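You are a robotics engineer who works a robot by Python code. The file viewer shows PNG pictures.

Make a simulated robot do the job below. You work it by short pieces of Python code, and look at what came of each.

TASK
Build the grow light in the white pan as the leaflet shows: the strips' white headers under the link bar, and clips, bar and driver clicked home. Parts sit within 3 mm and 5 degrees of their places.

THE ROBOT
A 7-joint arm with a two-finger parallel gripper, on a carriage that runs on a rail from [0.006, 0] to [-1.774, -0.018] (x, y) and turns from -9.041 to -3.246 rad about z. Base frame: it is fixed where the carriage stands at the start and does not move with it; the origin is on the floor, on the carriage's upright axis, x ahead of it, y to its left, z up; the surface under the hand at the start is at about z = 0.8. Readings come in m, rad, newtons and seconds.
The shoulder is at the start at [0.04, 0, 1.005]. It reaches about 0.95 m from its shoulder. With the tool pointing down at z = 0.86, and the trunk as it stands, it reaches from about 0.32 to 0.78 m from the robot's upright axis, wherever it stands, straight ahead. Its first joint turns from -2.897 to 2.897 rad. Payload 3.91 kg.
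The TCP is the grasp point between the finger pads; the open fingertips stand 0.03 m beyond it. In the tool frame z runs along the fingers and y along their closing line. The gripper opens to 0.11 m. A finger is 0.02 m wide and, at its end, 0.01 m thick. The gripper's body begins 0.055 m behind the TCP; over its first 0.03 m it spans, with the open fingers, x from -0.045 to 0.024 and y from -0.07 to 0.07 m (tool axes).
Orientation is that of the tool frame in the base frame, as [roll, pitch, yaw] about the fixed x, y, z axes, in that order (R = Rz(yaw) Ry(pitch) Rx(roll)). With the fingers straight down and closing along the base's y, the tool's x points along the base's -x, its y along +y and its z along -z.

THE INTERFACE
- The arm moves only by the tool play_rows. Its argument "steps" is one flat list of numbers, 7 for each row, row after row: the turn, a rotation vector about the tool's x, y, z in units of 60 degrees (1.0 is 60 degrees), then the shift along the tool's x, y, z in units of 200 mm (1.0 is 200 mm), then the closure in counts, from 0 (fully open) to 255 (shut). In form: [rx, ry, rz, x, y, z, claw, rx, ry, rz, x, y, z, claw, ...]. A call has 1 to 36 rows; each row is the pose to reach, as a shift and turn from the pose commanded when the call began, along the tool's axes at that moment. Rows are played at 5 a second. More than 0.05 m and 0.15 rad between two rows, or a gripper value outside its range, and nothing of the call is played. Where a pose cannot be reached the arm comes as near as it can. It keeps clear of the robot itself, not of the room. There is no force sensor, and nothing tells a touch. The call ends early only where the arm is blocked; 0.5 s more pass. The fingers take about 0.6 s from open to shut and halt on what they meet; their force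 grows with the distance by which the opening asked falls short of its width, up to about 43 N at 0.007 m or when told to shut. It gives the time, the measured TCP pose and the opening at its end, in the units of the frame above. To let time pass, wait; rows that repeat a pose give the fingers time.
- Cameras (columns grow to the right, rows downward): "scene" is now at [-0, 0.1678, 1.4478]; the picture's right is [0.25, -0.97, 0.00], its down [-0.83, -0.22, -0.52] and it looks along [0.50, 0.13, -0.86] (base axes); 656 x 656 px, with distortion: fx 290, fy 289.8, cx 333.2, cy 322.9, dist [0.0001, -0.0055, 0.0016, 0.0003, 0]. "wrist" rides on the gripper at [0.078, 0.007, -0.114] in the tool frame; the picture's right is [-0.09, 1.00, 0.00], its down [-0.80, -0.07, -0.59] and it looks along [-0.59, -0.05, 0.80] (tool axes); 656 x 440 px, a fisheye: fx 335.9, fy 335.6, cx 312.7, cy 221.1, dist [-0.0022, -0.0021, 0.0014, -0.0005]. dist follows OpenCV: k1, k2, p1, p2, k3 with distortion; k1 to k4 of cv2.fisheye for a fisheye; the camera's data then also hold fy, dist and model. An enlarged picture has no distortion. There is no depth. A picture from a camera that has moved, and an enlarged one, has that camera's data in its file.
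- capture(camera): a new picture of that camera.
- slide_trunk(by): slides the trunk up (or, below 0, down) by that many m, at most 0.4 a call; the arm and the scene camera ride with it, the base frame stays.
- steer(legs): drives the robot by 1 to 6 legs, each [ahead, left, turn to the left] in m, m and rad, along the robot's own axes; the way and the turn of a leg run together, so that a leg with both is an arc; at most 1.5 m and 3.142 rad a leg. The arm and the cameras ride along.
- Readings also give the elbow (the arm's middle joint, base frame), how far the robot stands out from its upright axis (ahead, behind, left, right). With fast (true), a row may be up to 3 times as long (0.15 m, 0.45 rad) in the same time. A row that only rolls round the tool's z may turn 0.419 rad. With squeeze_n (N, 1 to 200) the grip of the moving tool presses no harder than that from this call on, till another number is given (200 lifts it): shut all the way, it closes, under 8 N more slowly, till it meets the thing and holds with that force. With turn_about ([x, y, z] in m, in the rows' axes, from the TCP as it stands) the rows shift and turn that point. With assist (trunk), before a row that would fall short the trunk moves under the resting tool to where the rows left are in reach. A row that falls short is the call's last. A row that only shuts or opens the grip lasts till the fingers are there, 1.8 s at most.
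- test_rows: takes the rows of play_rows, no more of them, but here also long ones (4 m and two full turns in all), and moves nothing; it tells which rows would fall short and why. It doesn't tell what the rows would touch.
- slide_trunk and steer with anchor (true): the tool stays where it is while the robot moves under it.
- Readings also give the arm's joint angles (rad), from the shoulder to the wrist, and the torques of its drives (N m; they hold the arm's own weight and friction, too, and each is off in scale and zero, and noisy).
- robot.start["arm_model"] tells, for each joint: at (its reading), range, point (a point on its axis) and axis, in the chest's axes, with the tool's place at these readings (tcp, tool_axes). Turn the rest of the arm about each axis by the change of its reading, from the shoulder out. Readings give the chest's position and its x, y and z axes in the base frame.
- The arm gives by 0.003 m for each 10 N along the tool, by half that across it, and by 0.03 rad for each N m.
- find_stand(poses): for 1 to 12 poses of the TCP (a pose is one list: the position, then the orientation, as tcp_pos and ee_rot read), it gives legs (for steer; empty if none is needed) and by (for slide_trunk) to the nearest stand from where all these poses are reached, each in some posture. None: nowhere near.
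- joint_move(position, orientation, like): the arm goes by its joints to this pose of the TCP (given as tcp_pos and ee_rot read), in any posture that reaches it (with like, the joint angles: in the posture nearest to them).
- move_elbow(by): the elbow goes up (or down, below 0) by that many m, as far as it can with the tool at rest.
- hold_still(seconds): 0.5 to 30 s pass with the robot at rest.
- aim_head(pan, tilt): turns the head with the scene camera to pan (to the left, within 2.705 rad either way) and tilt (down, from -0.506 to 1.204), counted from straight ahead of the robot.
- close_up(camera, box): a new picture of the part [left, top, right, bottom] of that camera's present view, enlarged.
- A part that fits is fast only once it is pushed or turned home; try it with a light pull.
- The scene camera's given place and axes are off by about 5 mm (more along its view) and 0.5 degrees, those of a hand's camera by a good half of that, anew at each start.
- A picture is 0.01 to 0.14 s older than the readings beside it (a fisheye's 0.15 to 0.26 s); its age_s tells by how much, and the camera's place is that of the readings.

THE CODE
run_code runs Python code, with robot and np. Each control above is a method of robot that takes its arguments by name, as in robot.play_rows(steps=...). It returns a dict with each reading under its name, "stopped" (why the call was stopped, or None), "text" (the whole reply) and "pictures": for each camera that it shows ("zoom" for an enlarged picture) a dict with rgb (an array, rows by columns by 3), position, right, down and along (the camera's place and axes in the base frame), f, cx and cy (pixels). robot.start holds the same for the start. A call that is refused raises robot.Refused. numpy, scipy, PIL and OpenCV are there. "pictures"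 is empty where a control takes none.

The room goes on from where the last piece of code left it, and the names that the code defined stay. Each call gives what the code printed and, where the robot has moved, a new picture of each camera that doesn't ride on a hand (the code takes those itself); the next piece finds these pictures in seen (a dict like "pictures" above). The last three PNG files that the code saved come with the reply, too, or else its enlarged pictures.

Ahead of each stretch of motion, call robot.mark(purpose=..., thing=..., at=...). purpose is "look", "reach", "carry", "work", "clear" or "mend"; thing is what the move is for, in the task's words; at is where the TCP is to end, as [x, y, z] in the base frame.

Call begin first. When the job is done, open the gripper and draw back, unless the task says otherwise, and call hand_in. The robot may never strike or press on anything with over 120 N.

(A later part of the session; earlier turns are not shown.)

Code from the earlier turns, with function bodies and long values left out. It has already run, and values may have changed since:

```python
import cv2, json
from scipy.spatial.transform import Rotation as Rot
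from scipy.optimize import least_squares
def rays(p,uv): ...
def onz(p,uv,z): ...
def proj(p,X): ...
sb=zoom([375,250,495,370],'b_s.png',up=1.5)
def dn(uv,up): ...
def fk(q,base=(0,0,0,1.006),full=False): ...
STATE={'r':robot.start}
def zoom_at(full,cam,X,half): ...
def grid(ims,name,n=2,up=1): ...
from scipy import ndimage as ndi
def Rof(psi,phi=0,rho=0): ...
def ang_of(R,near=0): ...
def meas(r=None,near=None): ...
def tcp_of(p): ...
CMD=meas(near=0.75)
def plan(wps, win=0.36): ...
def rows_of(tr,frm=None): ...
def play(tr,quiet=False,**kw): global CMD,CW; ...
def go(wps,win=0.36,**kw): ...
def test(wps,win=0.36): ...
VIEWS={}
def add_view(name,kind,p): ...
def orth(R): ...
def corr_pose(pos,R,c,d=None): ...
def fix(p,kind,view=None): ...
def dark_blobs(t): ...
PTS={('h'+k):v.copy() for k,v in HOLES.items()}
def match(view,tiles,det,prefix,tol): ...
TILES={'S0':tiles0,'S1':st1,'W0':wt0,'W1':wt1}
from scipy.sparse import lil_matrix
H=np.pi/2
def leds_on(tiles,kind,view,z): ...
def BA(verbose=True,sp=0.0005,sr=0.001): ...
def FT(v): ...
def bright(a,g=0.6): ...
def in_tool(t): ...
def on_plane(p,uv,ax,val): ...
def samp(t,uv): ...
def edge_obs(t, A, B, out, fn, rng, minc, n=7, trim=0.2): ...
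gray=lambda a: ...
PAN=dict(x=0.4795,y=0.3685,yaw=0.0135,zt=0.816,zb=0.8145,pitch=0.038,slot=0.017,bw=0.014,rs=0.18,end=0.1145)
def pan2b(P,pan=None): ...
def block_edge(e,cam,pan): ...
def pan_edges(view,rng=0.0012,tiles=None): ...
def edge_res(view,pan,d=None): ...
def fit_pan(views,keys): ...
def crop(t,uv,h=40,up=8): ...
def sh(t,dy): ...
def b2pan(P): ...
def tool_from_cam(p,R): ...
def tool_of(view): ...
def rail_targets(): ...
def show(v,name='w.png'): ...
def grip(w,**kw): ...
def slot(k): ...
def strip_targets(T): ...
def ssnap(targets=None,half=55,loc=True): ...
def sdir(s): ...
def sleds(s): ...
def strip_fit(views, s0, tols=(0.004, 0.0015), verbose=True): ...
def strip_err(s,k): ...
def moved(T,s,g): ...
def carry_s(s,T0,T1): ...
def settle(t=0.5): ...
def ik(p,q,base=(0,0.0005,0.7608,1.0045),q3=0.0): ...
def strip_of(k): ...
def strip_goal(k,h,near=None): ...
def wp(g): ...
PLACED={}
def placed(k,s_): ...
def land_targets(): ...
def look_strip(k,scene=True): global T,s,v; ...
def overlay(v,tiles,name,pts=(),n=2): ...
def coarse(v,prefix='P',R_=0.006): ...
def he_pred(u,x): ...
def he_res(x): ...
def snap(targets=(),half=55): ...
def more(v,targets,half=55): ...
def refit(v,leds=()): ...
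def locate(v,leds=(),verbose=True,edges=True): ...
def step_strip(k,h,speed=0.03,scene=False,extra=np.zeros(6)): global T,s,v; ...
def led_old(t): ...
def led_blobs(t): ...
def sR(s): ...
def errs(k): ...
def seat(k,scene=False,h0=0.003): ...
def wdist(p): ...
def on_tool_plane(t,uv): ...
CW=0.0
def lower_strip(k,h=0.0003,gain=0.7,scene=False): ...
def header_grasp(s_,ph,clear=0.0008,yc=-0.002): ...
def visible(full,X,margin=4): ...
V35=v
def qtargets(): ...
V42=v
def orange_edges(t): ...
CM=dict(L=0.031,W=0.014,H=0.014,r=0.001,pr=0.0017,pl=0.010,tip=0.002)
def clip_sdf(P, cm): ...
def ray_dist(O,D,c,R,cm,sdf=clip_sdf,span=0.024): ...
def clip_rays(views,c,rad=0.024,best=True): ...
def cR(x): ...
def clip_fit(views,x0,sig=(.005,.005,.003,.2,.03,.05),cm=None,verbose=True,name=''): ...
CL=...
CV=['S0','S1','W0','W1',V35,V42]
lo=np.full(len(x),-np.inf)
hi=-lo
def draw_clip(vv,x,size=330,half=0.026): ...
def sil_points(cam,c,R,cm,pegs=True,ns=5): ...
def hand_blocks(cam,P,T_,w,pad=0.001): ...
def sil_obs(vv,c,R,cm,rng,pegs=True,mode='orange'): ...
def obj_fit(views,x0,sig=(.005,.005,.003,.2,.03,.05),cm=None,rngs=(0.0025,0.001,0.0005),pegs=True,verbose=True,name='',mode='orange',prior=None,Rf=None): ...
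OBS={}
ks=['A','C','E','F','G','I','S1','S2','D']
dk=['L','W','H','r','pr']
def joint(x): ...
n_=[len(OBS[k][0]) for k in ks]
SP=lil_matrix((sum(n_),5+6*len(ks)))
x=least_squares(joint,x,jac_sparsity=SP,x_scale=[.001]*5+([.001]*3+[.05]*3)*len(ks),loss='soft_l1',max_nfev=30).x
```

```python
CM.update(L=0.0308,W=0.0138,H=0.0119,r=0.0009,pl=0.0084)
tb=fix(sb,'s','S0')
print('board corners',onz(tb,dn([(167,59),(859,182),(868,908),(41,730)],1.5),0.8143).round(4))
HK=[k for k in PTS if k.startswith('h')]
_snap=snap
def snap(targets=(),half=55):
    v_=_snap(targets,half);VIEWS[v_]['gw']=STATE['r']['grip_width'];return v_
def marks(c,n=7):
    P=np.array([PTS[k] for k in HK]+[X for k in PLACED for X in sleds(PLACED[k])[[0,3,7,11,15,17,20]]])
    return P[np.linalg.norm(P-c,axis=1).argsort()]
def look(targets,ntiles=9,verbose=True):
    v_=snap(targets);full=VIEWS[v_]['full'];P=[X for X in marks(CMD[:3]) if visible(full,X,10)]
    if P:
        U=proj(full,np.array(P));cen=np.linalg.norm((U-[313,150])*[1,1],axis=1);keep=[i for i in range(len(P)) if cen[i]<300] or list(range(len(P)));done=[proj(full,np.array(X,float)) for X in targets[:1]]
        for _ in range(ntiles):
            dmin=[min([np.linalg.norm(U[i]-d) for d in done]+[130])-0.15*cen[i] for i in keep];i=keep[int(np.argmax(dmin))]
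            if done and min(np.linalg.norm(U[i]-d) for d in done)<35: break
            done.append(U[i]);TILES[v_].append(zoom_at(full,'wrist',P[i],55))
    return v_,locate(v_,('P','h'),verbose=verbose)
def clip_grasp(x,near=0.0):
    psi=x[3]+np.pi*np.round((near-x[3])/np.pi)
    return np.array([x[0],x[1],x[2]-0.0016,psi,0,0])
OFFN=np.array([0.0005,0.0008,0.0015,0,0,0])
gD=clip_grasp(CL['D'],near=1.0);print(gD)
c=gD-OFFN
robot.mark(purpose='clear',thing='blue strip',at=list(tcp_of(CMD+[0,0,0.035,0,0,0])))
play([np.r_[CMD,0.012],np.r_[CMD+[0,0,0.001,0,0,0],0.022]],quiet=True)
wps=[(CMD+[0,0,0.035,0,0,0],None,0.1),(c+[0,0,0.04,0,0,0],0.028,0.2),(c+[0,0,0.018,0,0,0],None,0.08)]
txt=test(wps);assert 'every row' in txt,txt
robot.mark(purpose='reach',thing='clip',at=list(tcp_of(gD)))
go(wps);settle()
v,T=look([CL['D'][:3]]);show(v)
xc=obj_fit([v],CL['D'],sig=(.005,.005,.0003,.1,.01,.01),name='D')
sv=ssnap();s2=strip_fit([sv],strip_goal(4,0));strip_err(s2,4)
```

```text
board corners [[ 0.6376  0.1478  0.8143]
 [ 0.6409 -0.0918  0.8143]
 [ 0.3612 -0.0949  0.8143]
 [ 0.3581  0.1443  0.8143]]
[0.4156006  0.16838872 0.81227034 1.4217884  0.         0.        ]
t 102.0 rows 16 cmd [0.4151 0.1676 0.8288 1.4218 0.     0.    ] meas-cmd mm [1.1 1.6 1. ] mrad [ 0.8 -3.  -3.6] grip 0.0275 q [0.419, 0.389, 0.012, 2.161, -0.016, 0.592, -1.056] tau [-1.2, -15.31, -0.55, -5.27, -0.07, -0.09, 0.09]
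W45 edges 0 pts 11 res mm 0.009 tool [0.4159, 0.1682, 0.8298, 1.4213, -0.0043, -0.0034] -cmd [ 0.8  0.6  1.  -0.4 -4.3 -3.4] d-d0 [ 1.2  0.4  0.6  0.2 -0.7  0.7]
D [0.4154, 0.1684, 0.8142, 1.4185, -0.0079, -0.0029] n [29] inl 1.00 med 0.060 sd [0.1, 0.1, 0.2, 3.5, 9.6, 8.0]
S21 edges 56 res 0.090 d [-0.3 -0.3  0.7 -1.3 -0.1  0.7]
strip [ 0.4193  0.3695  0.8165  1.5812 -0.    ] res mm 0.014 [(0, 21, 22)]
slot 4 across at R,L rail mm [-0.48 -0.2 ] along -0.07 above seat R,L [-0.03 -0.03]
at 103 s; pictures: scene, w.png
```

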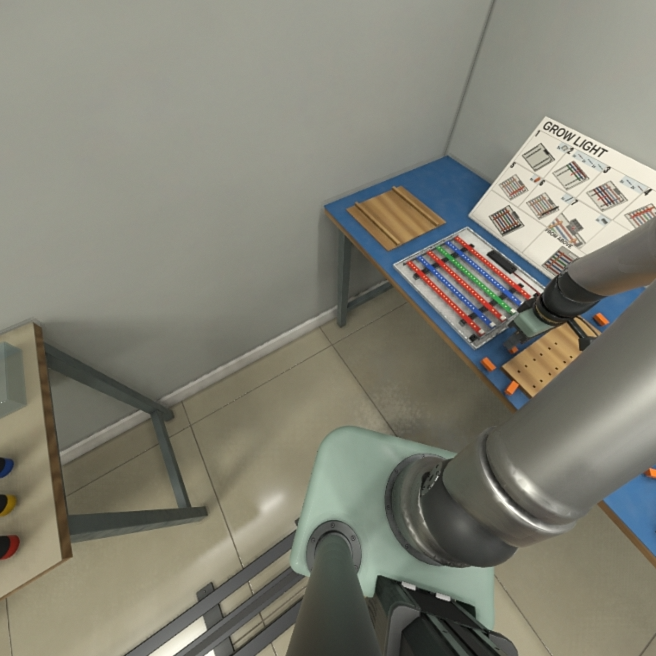

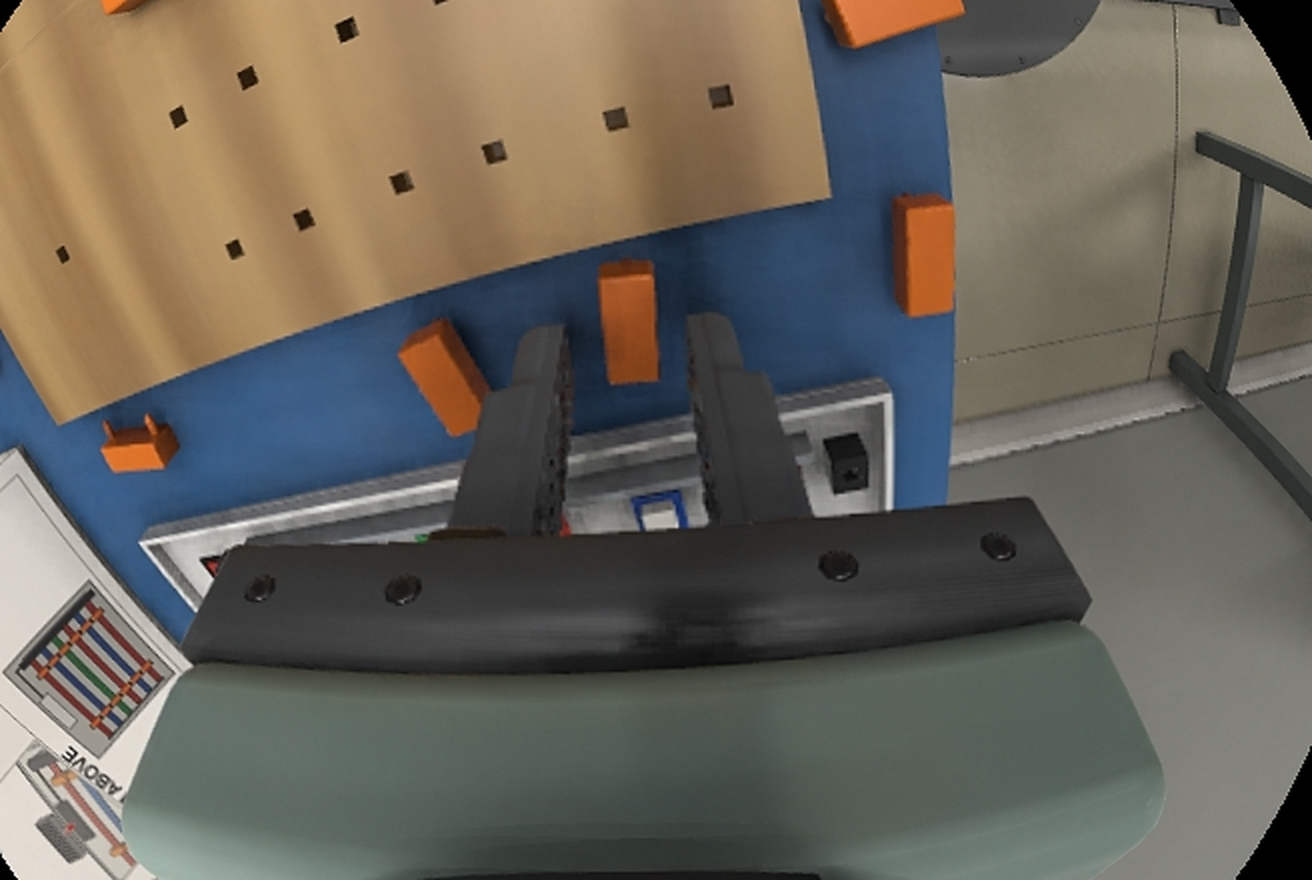

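```python
placed(4,s2)
ZS=0.8164+0.006
def tool_mat(T_): return Rof(*T_[3:6])
def in_hand(T_,x): R=tool_mat(T_);return R.T@(x[:3]-T_[:3]),R.T@cR(x)
def from_hand(T_,ih):
    R=tool_mat(T_);return np.r_[T_[:3]+R@ih[0],Rot.from_matrix(R@ih[1]).as_euler('ZYX')]
def tool_for(ih,x,near):
    R=cR(x)@ih[1].T;return np.r_[x[:3]-R@ih[0],ang_of(R,near)]
def clip_goal(side,k,h,flip=False): return np.r_[pan2b([slot(k),side*0.09,ZS+h]),PAN['yaw']+(np.pi if flip else 0),0,0]
def peg_err(x,side,k):
    R=cR(x);P=np.array([x[:3]+R@[sx*0.0125,0,-0.0143] for sx in(-1,1)]);Q=b2pan(P);Q=Q[Q[:,0].argsort()]
    e=(Q-[[slot(k)-0.0125,side*0.09,0.8164],[slot(k)+0.0125,side*0.09,0.8164]])*1000
    print('  pegs (u,v,height over holes) mm',e.round(2).tolist(),'body over seat %.2f'%((x[2]-ZS)*1000),'tilt',(x[4:6]*1000).round(0));return e
def pick_upright(xc,near):
    global IH
    g_=clip_grasp(xc,near);d=g_-T;d[3:]*=0.6
    tr=list(plan([(CMD+d,None,0.06)],0.2));tr.append(np.r_[tr[-1][:6],0.0])
    r=play(tr,squeeze_n=200,quiet=True);print('grip',r['grip_width'])
    IH=(np.array([0,0,-0.0016]),Rof(0).T)
    return 0.011<r['grip_width']<0.015
def carry_clip(side,k,h=0.0114,off=None,lift=0.03,via=None):
    off=OFFN if off is None else off
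    Tg=tool_for(IH,clip_goal(side,k,h,FLIP),NEAR);c=Tg-off
    robot.mark(purpose='carry',thing='clip',at=list(tcp_of(Tg-[0,0,h,0,0,0])))
    z=max(CMD[2]+lift,c[2]+0.018)
    a=CMD.copy();a[2]=z;b=c.copy();b[2]+=0.018
    wps=[(a,None,0.12)]+(via or [])+[(b,None,0.22),(c,None,0.05)]
    txt=test(wps);assert 'every row' in txt,txt
    go(wps,quiet=True);settle()
def look_clip(side,k,sig=(.0015,.0015,.001,.01,.02,.01),pegs=True):
    global v,T,IH,xc
    Tp=CMD+OFFN;x0=from_hand(Tp,IH)
    v,T=look([x0[:3]]+[pan2b([slot(k)+a,side*0.09,0.816]) for a in(-0.045,0.045)])
    x0=from_hand(T,IH);x1=obj_fit([v],x0,sig=sig,pegs=pegs,rngs=(0.0018,0.0008,0.0004),name='  clip')
    if x1 is not None: IH=in_hand(T,x1)
    xc=from_hand(T,IH);print('  in hand mm',(IH[0]*1000).round(2),'tau',STATE['r']['joint torques'])
    return peg_err(xc,side,k)
def views_png(extra=None):
    show(v);grid([draw_clip(v,xc,size=656,half=0.03)]+([extra] if extra is not None else []),'a.png',n=1 if extra is None else 2)
FLIP=False;NEAR=0.0
assert pick_upright(xc,1.4)
carry_clip(1,0)
e=look_clip(1,0);views_png()
```

```text
grip 0.0126
W46 edges 16 pts 62 res mm 0.019 tool [0.5695, 0.4618, 0.8326, 0.0158, 0.0014, 0.0009] -cmd [-0.5  1.3  1.9  3.9  1.4  0.9] d-d0 [-1.  -0.9 -1.1  0.1 -1.5  1.1]
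  clip [0.5699, 0.4618, 0.8344, 0.0133, 0.005, 0.0059] n [13] inl 0.92 med 0.032 sd [0.3, 0.1, 0.5, 8.8, 17.4, 8.7]
  in hand mm [-0.39 -0.01 -1.78] tau [-0.62, -26.57, -2.31, -7.96, 0.01, -0.03, 0.04]
  pegs (u,v,height over holes) mm [[-0.72, 0.52, 3.74], [-0.72, 0.55, 3.61]] body over seat 11.97 tilt [5. 6.]
at 108 s; pictures: scene, w.png, a.png
```

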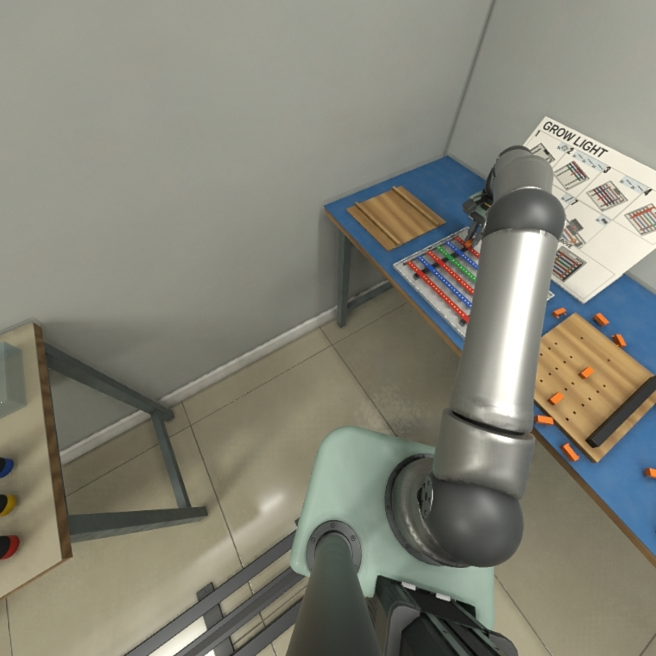

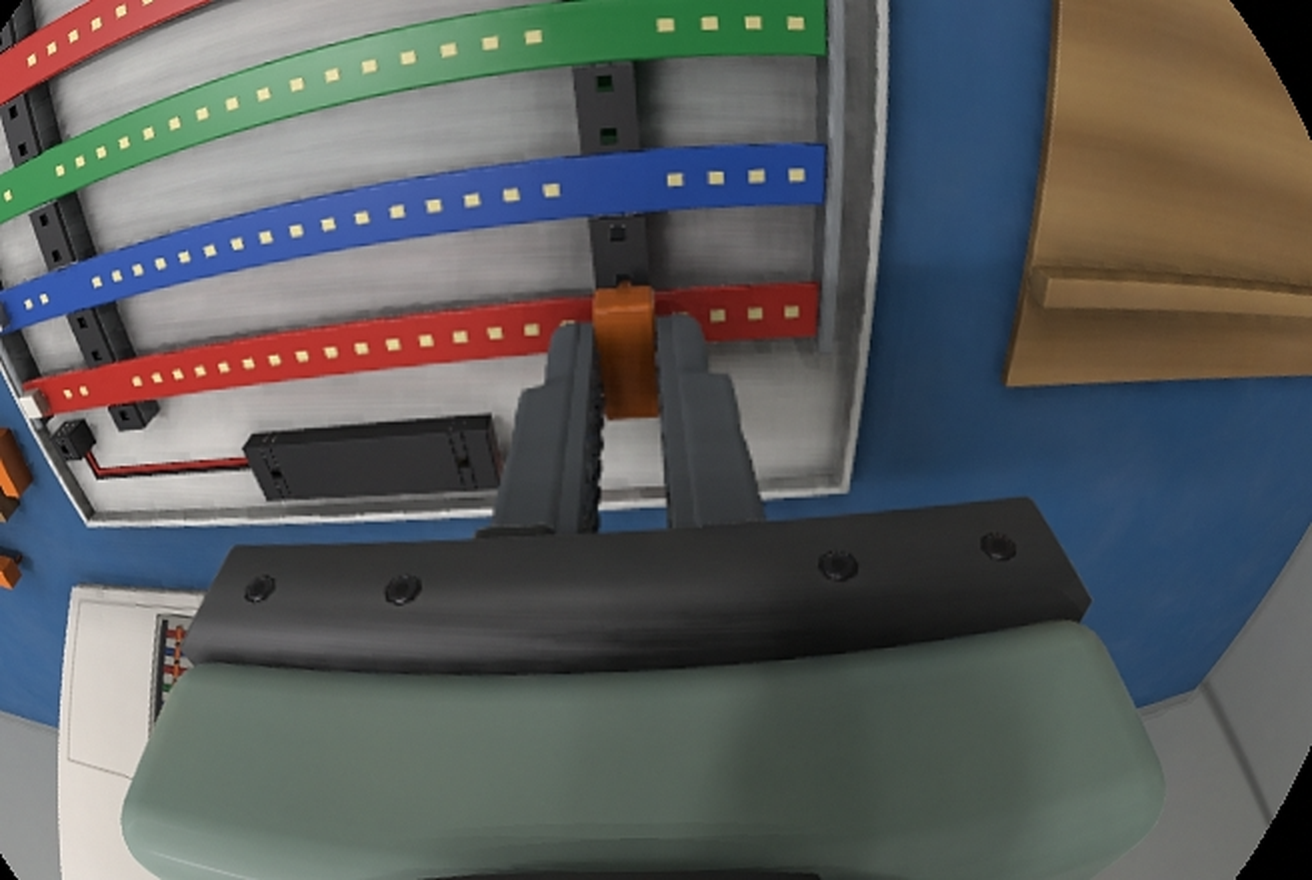

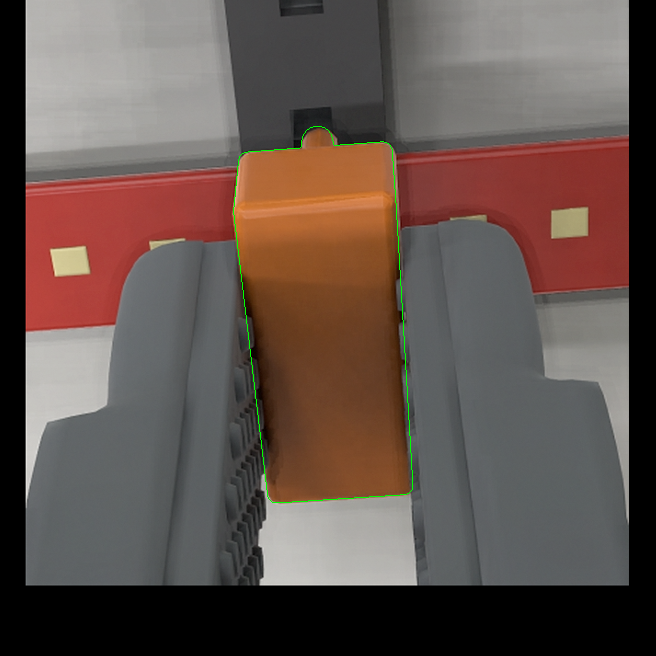

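```python
def corr_vec(e):
    m=e.mean(0)/1000;c_,s_=np.cos(PAN['yaw']),np.sin(PAN['yaw'])
    return np.array([-(c_*m[0]-s_*m[1]),-(s_*m[0]+c_*m[1]),0,-(e[1,1]-e[0,1])/25*0.7,0,0]),m[2]
def force():
    q=np.array(STATE['r']['joint angles']);P,R,pts,axs=fk(q,(0,0,0.7608,1.0045),True)
    J=np.cross(axs,P+0.03*R[:,2]-pts)
    return J,np.array(STATE['r']['joint torques'])
def fest(ref):
    J,tau=force();w_=1/np.array([.35,.5,.35,.35,.1,.12,.05])
    return np.linalg.lstsq(J*w_[:,None],(tau-ref)*w_,rcond=None)[0].round(1)
TAU0=force()[1]
d,hh=corr_vec(e)
robot.mark(purpose='work',thing='clip',at=list(tcp_of(CMD-[0,0,0.012,0,0,0])))
def dz(z): return np.array([0,0,z,0,0,0])
c=CMD+d
play([np.r_[c+dz(-hh+0.002),CW],np.r_[c+dz(-hh-0.001),CW],np.r_[c+dz(-hh-0.0045),CW]],quiet=True);settle()
e=look_clip(1,0,sig=(.0005,.0005,.0005,.01,.02,.01),pegs=False);print('force',fest(TAU0));views_png()
```

```text
W47 edges 15 pts 54 res mm 0.023 tool [0.5702, 0.4613, 0.8238, 0.0157, 0.0004, 0.0004] -cmd [-0.5  1.3  1.2  4.7  0.4  0.4] d-d0 [-0.3 -0.9 -1.5 -0.5 -1.1 -0.2]
  clip [0.5707, 0.4613, 0.8254, 0.0133, 0.0126, 0.0065] n [10] inl 0.90 med 0.026 sd [0.2, 0.1, 0.4, 8.6, 15.6, 8.9]
  in hand mm [-0.49 -0.03 -1.63] tau [-0.92, -26.49, -2.09, -8.23, 0.14, -0.09, 0.04]
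  pegs (u,v,height over holes) mm [[-0.01, -0.02, -5.16], [-0.02, 0.01, -5.47]] body over seat 2.98 tilt [13.  6.]
force [-0.   0.6 -0. ]
at 109 s; pictures: scene, w.png, a.png
```

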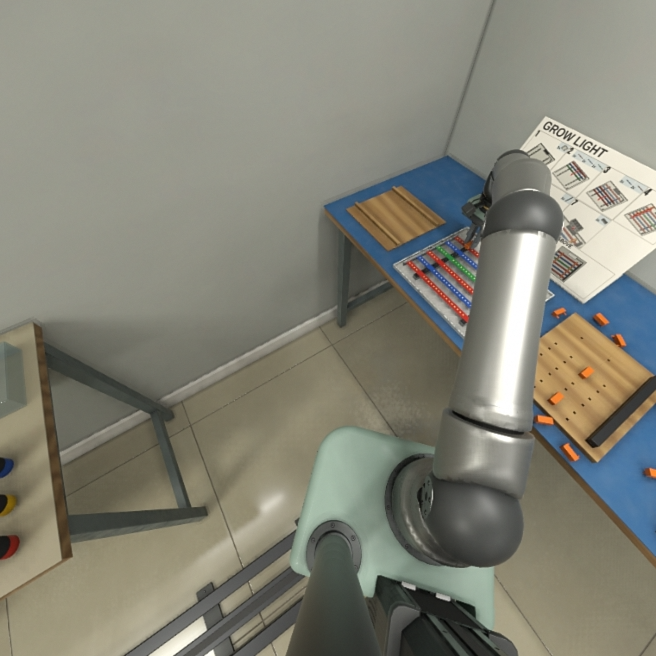

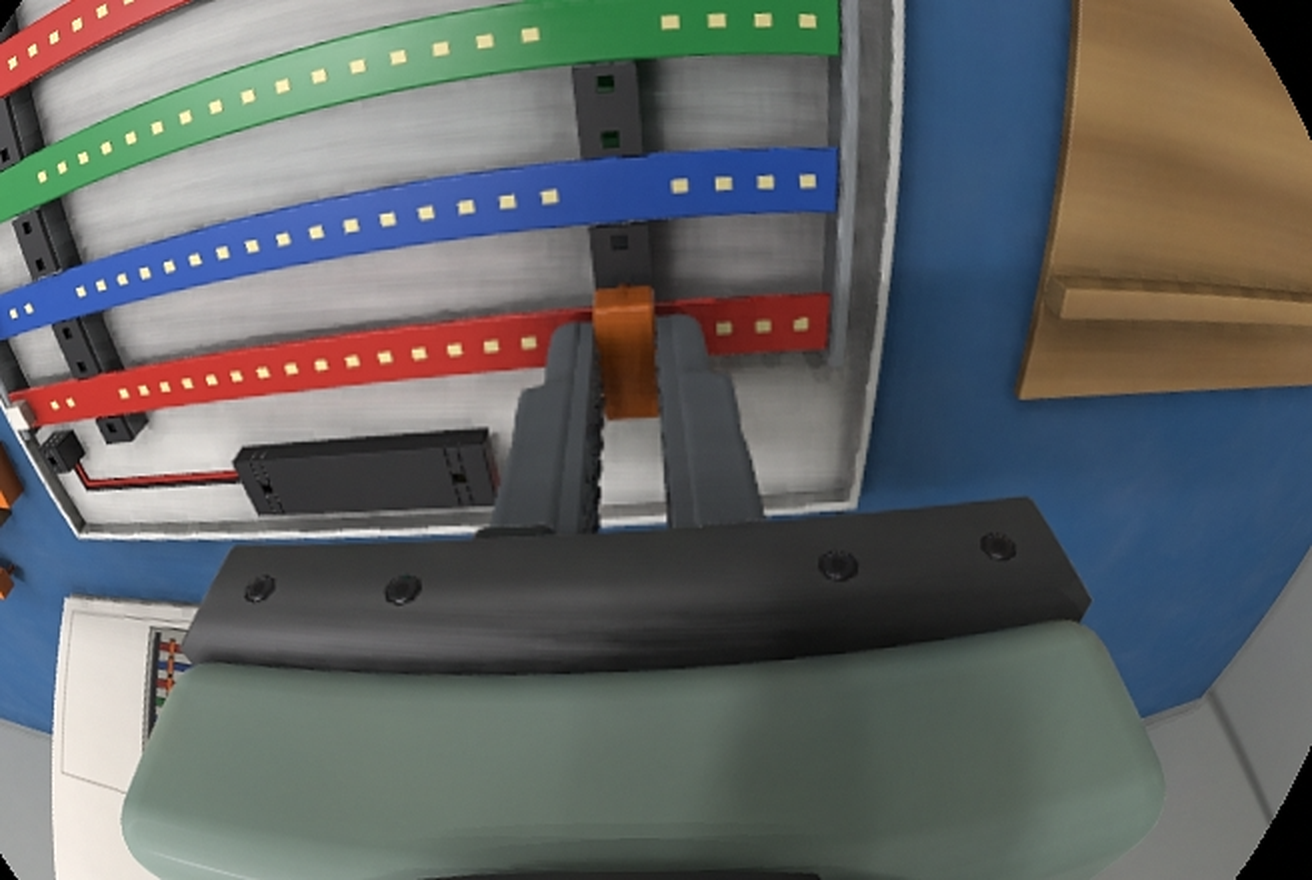

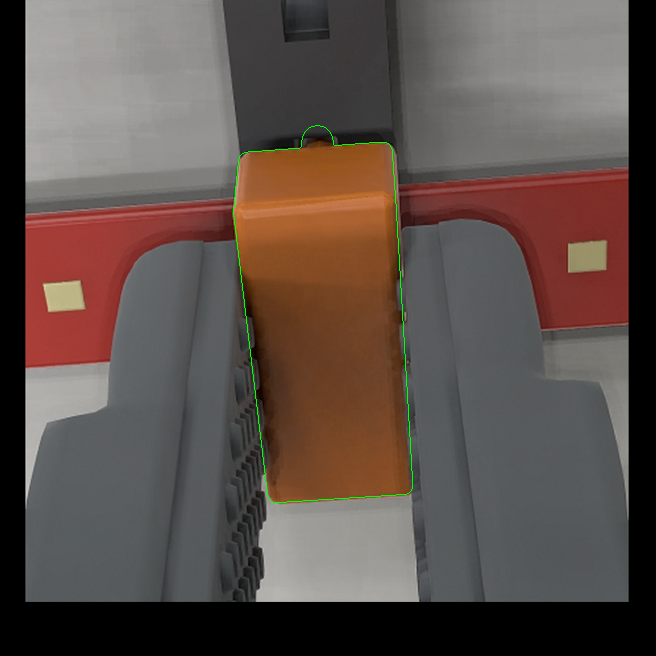

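```python
CSEAT=CMD+dz(-(xc[2]-ZS))
play([np.r_[CSEAT,CW],np.r_[CSEAT+dz(-0.0025),CW],np.r_[CSEAT+dz(-0.005),CW]]);settle()
e=look_clip(1,0,sig=(.0005,.0005,.001,.01,.02,.01),pegs=False);print('force',fest(TAU0));views_png()
```

```text
t 110.0 rows 3 cmd [0.5708 0.46   0.8145 0.011  0.     0.    ] meas-cmd mm [2.6 0.2 6. ] mrad [2.6 2.  1.6] grip 0.0126 q [-0.019, 1.059, -0.25, 0.927, 0.236, 1.176, 0.55] tau [-0.59, -19.4, -1.21, -5.13, 0.13, -0.37, 0.03]
W48 edges 14 pts 54 res mm 0.018 tool [0.5702, 0.4611, 0.8207, 0.0161, 0.0023, 0.0003] -cmd [-0.6  1.1  6.1  5.1  2.3  0.3] d-d0 [ 0.9  0.6  0.3 -1.4 -1.8  1.4]
  clip [0.5708, 0.4611, 0.8221, 0.0143, 0.0113, 0.0075] n [9] inl 1.00 med 0.009 sd [0.2, 0.1, 0.5, 8.6, 17.2, 9.2]
  in hand mm [-0.59 -0.05 -1.45] tau [-0.96, -20.27, -1.46, -4.94, 0.09, -0.32, 0.06]
  pegs (u,v,height over holes) mm [[0.05, -0.25, -8.42], [0.05, -0.19, -8.7]] body over seat -0.26 tilt [11.  7.]
force [ 0.7  1.  -9.7]
at 111 s; pictures: scene, w.png, a.png
```

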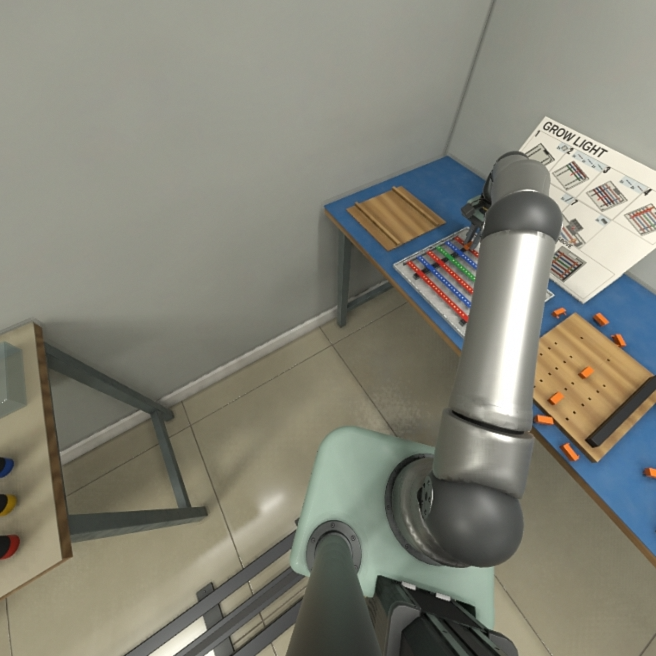

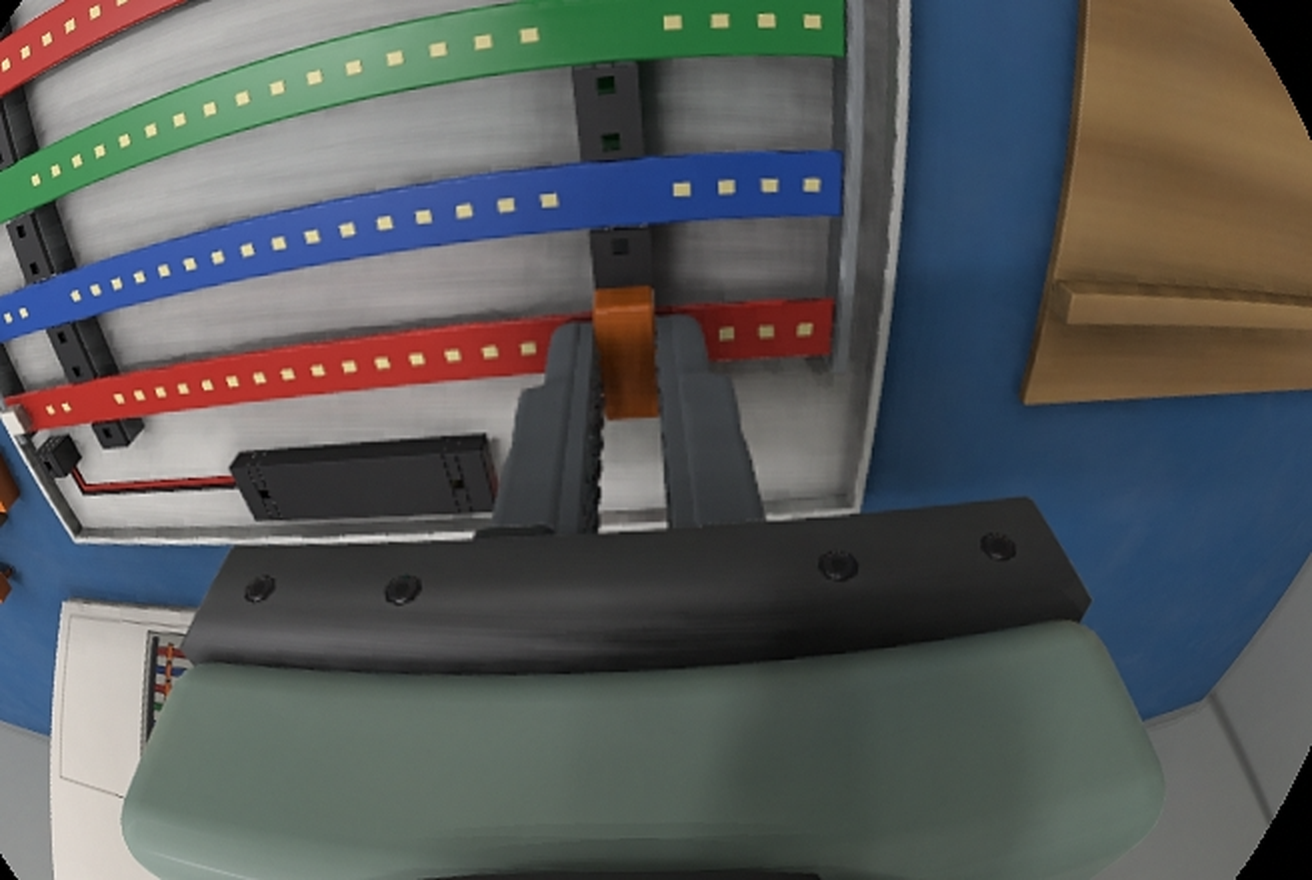

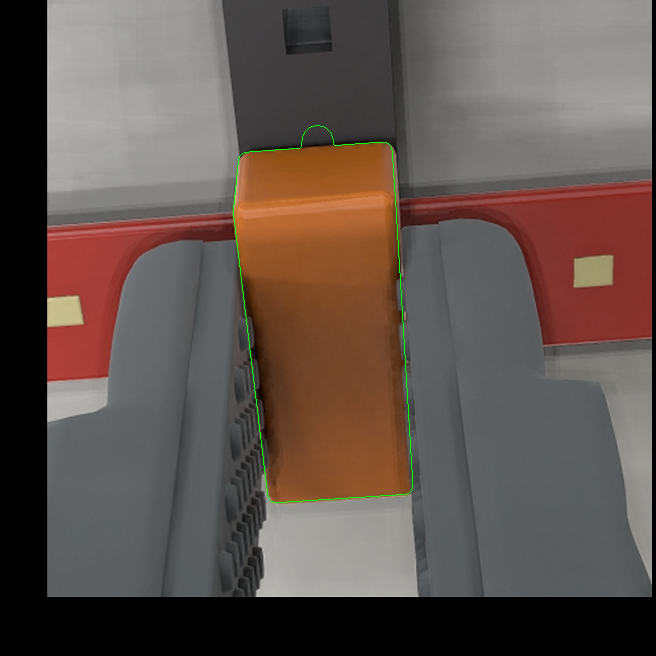

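```python
ZT=T[2]
play([np.r_[CSEAT,CW],np.r_[CSEAT+dz(0.0025),CW]]);settle()
e=look_clip(1,0,sig=(.0005,.0005,.001,.01,.02,.01),pegs=False);print('force',fest(TAU0),'rise mm',(T[2]-ZT)*1000);show(v)
```

```text
t 111.1 rows 2 cmd [0.5708 0.46   0.822  0.011  0.     0.    ] meas-cmd mm [ 2.6  0.2 -1.5] mrad [ 2.6 -0.  -0.6] grip 0.0126 q [-0.021, 1.056, -0.25, 0.93, 0.234, 1.178, 0.552] tau [-0.78, -29.76, -1.95, -9.66, 0.24, 0.26, 0.0]
W49 edges 15 pts 53 res mm 0.017 tool [0.57, 0.4613, 0.8245, 0.0161, 0.0007, 0.0006] -cmd [-0.8  1.3  2.5  5.1  0.7  0.6] d-d0 [ 0.6 -0.6 -0.6 -0.4 -1.4  1.1]
  clip [0.5706, 0.4613, 0.8259, 0.015, 0.01, 0.0088] n [9] inl 1.00 med 0.014 sd [0.2, 0.1, 0.5, 8.6, 17.2, 9.1]
  in hand mm [-0.59 -0.08 -1.4 ] tau [-0.85, -26.37, -2.08, -7.84, 0.07, -0.21, 0.02]
  pegs (u,v,height over holes) mm [[-0.12, -0.03, -4.63], [-0.12, 0.04, -4.88]] body over seat 3.54 tilt [10.  9.]
force [ 0.4  0.7 -0.7] rise mm 3.85127448418654
at 112 s; pictures: scene, w.png
```

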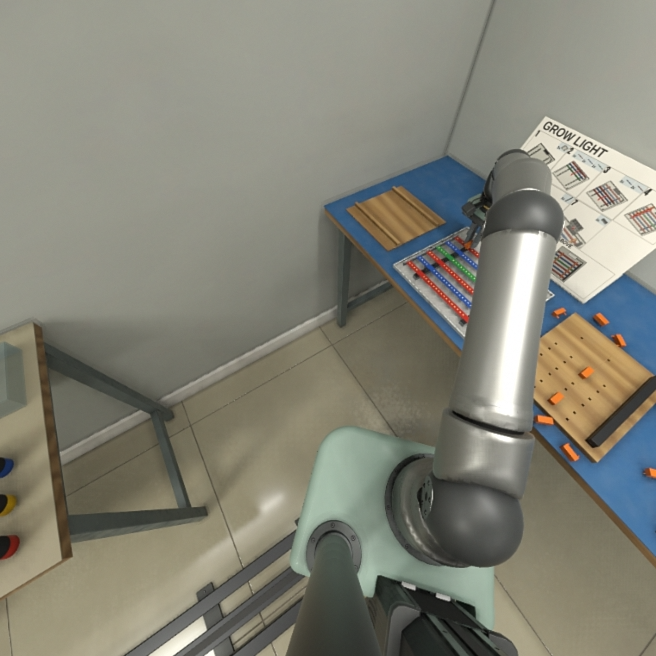

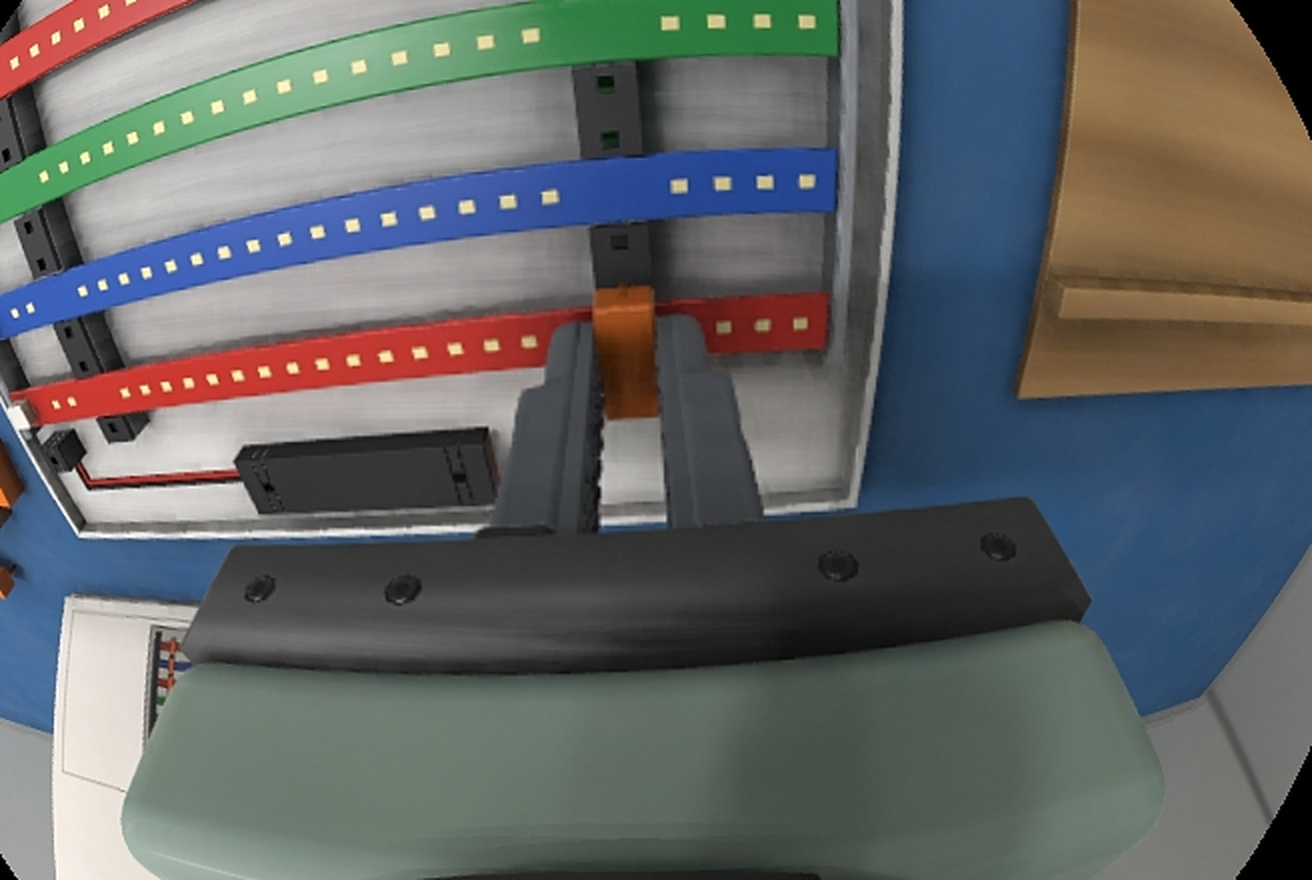

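```python
robot.mark(purpose='work',thing='clip',at=list(tcp_of(CSEAT)))
play([np.r_[CSEAT+dz(z),CW] for z in (0.007,0.0125,0.0125,0.009,0.005,0.001,-0.003,-0.007,-0.010)]);settle()
e=look_clip(1,0,sig=(.0005,.0005,.001,.01,.02,.01),pegs=False);print('force',fest(TAU0));views_png()
```

```text
t 113.6 rows 9 cmd [0.5708 0.46   0.8095 0.011  0.     0.    ] meas-cmd mm [ 1.  -1.1 11.7] mrad [0.6 2.  0.4] grip 0.0126 q [-0.019, 1.065, -0.248, 0.92, 0.234, 1.182, 0.555] tau [-0.65, -16.35, -0.38, -3.46, 0.32, -1.35, -0.04]
W50 edges 15 pts 54 res mm 0.018 tool [0.5701, 0.4612, 0.8205, 0.0139, 0.0012, -0.0001] -cmd [-0.7  1.2 10.9  2.9  1.2 -0.1] d-d0 [ 0.4 -0.8 -1.   0.2 -2.5  1.7]
  clip [0.5707, 0.4611, 0.8223, 0.0153, 0.0091, 0.0071] n [9] inl 1.00 med 0.034 sd [0.2, 0.1, 0.5, 8.7, 17.4, 9.2]
  in hand mm [-0.59 -0.09 -1.79] tau [-1.19, -16.41, -0.89, -3.95, 0.24, -1.22, -0.03]
  pegs (u,v,height over holes) mm [[0.01, -0.19, -8.32], [0.01, -0.11, -8.55]] body over seat -0.14 tilt [9. 7.]
force [  3.5   3.7 -16.4]
at 114 s; pictures: scene, w.png, a.png
```

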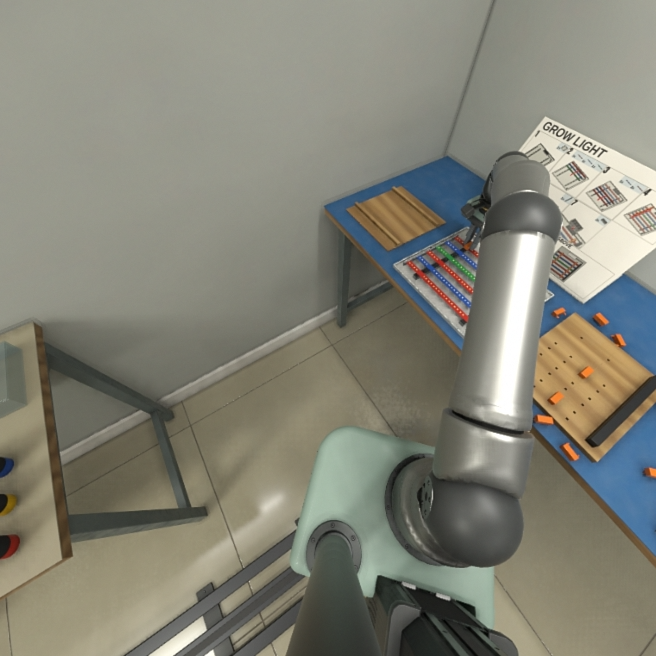

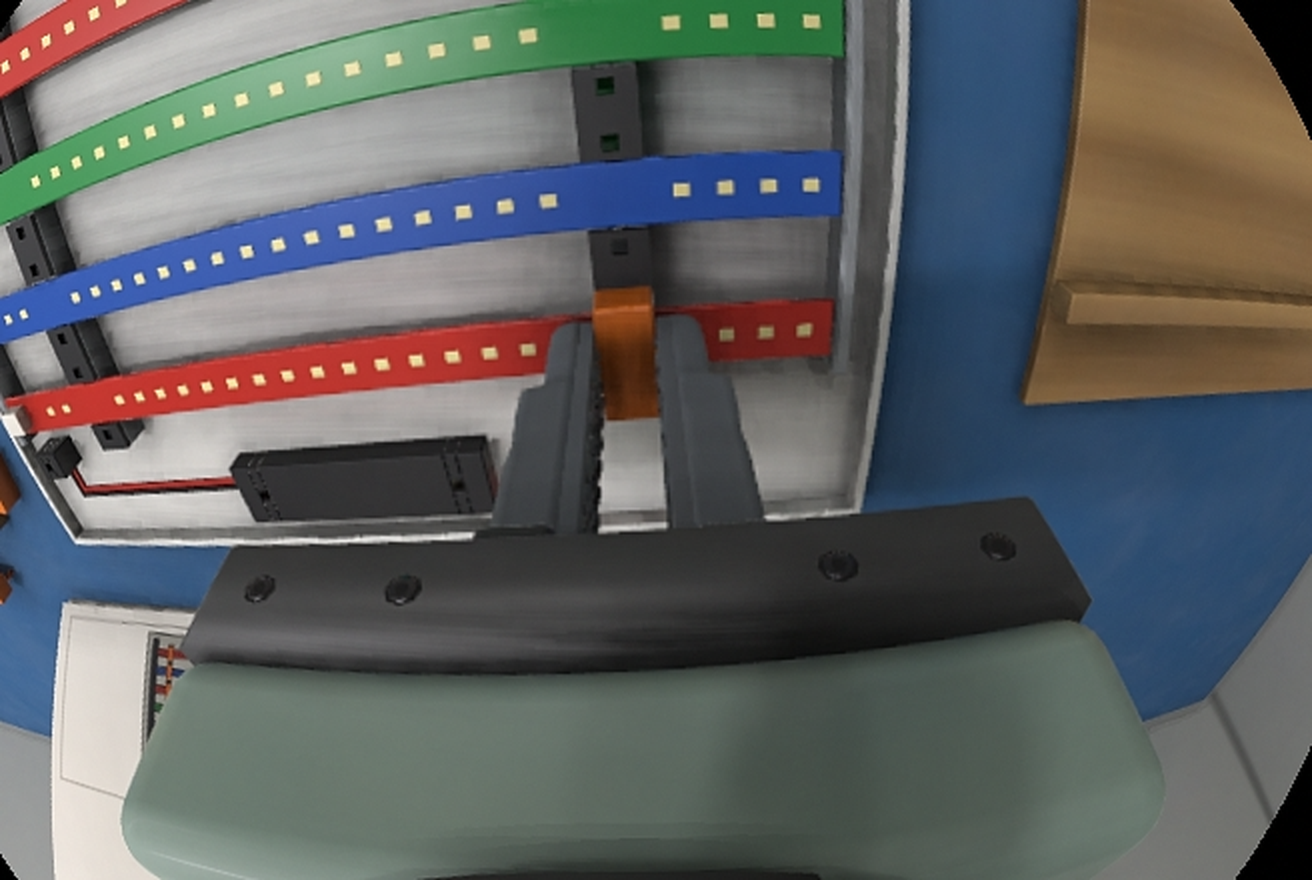

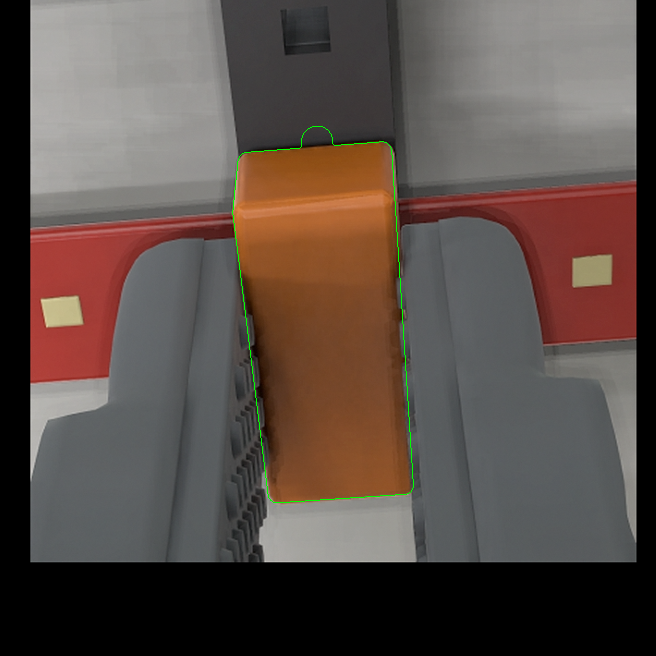

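```python
ZT=T[2]
play([np.r_[CSEAT+dz(-0.003),CW],np.r_[CSEAT+dz(0.001),CW],np.r_[CSEAT+dz(0.0025),CW]]);settle()
e=look_clip(1,0,sig=(.0005,.0005,.001,.01,.02,.01),pegs=False);print('force',fest(TAU0),'rise mm',(T[2]-ZT)*1000);show(v)
```

```text
t 115.2 rows 3 cmd [0.5708 0.46   0.822  0.011  0.     0.    ] meas-cmd mm [ 1.5 -0.6  1.9] mrad [1.6 0.  2.6] grip 0.0126 q [-0.019, 1.056, -0.248, 0.92, 0.232, 1.189, 0.553] tau [-0.83, -26.95, -1.43, -9.06, 0.22, -0.43, 0.0]
W51 edges 15 pts 53 res mm 0.021 tool [0.5706, 0.4616, 0.8247, 0.0154, -0.0003, -0.0009] -cmd [-0.2  1.6  2.7  4.4 -0.3 -0.9] d-d0 [ 0.7 -1.1 -0.8 -0.9 -1.9  1.5]
  clip [0.5711, 0.4616, 0.8266, 0.0175, 0.0129, 0.0052] n [9] inl 1.00 med 0.019 sd [0.3, 0.1, 0.5, 8.6, 17.3, 9.1]
  in hand mm [-0.55 -0.04 -1.84] tau [-1.6, -26.72, -1.88, -8.09, 0.22, -0.45, 0.06]
  pegs (u,v,height over holes) mm [[0.37, 0.19, -3.95], [0.37, 0.33, -4.27]] body over seat 4.19 tilt [13.  5.]
force [ 0.7  1.9 -0.7] rise mm 4.281275825009367
at 116 s; pictures: scene, w.png
```

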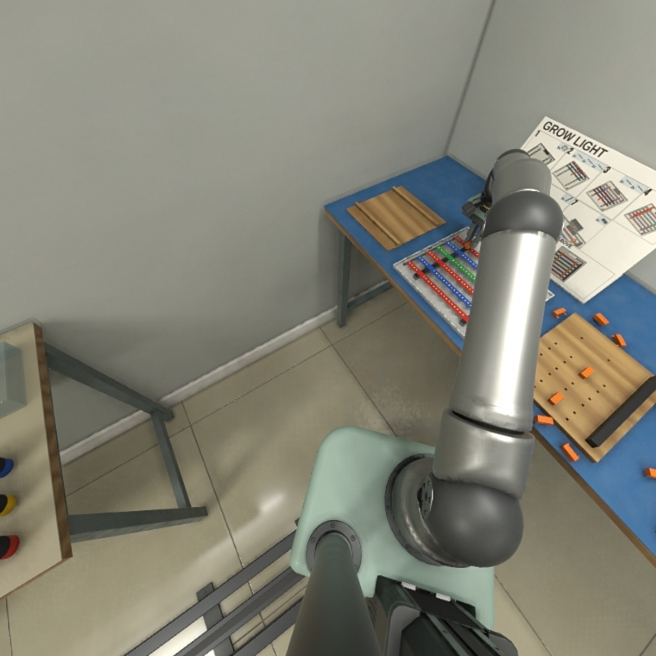

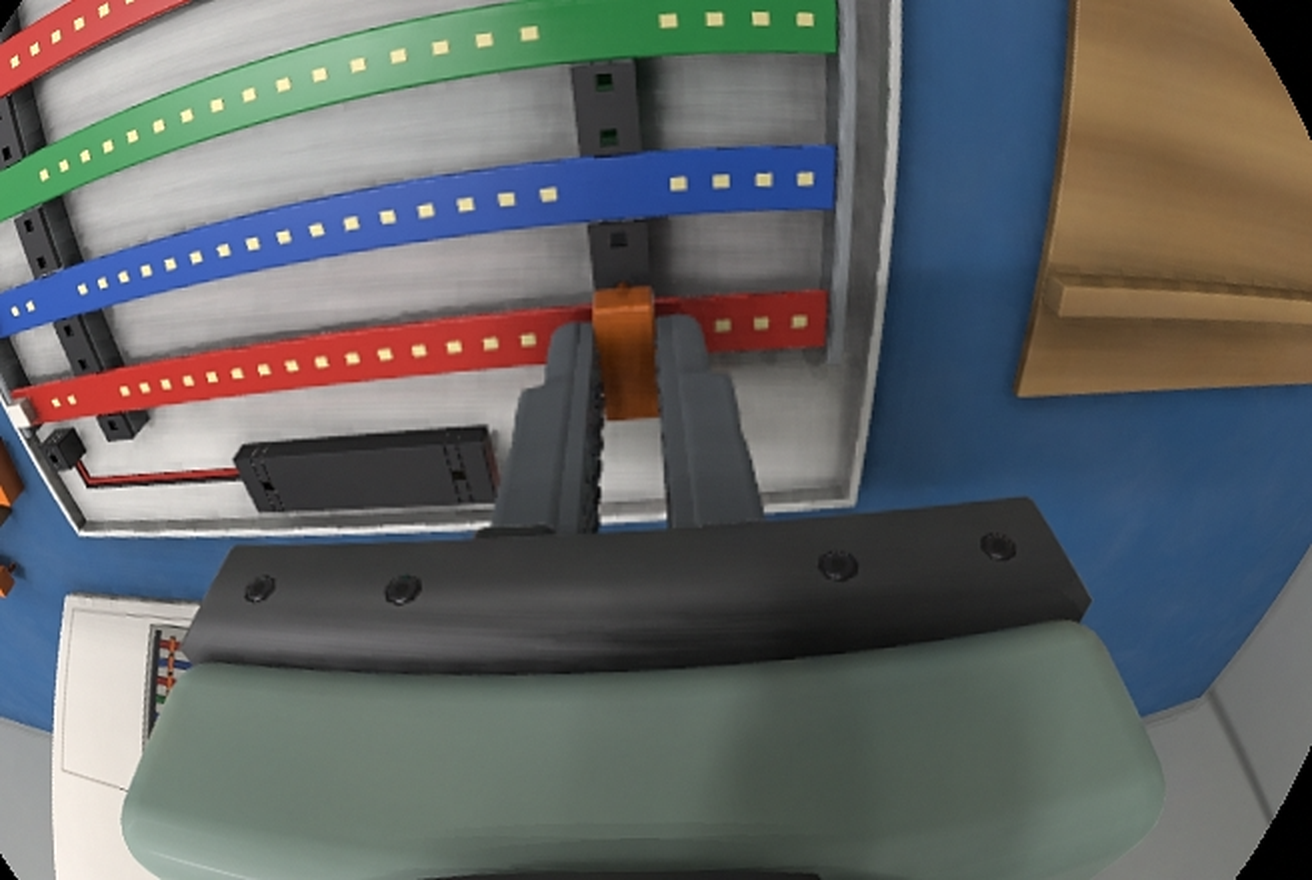

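```python
def stage(zs,label=''):
    play([np.r_[CSEAT+dz(z),CW] for z in zs],quiet=True);f0=fest(TAU0);z0=meas()[2];settle()
    v_,T_=look([CMD[:3]],ntiles=5,verbose=False)
    print(label,'cmd',zs[-1]*1000,'tool over seat %.2f'%((T_[2]-ZT)*1000),'xy',(T_[:2]*1000).round(1),'force at end',f0,'after hold',fest(TAU0),'meas z',round(z0,4),round(meas()[2],4));return T_
stage((0.008,0.0125,0.0125,0.009,0.005,0.002,0.0005))
stage((-0.001,))
stage((-0.003,))
stage((-0.007,-0.012,-0.016));show(v)
```

```text
cmd 0.5 tool over seat 1.18 xy [570.  461.7] force at end [ 0.1  2.9 -1.3] after hold [ 0.   3.  -1.3] meas z 0.8205 0.8204
 cmd -1.0 tool over seat 0.03 xy [570.1 461.2] force at end [ 0.3  3.4 -4.7] after hold [-0.1  3.2 -3. ] meas z 0.82 0.82
 cmd -3.0 tool over seat 0.05 xy [570.1 461.2] force at end [-2.   1.2 -6.8] after hold [-1.6  1.1 -6.2] meas z 0.82 0.82
 cmd -16.0 tool over seat -0.01 xy [570.1 461.2] force at end [  1.7   3.8 -31. ] after hold [  1.4   3.6 -29.7] meas z 0.82 0.82
at 121 s; pictures: scene, w.png
```

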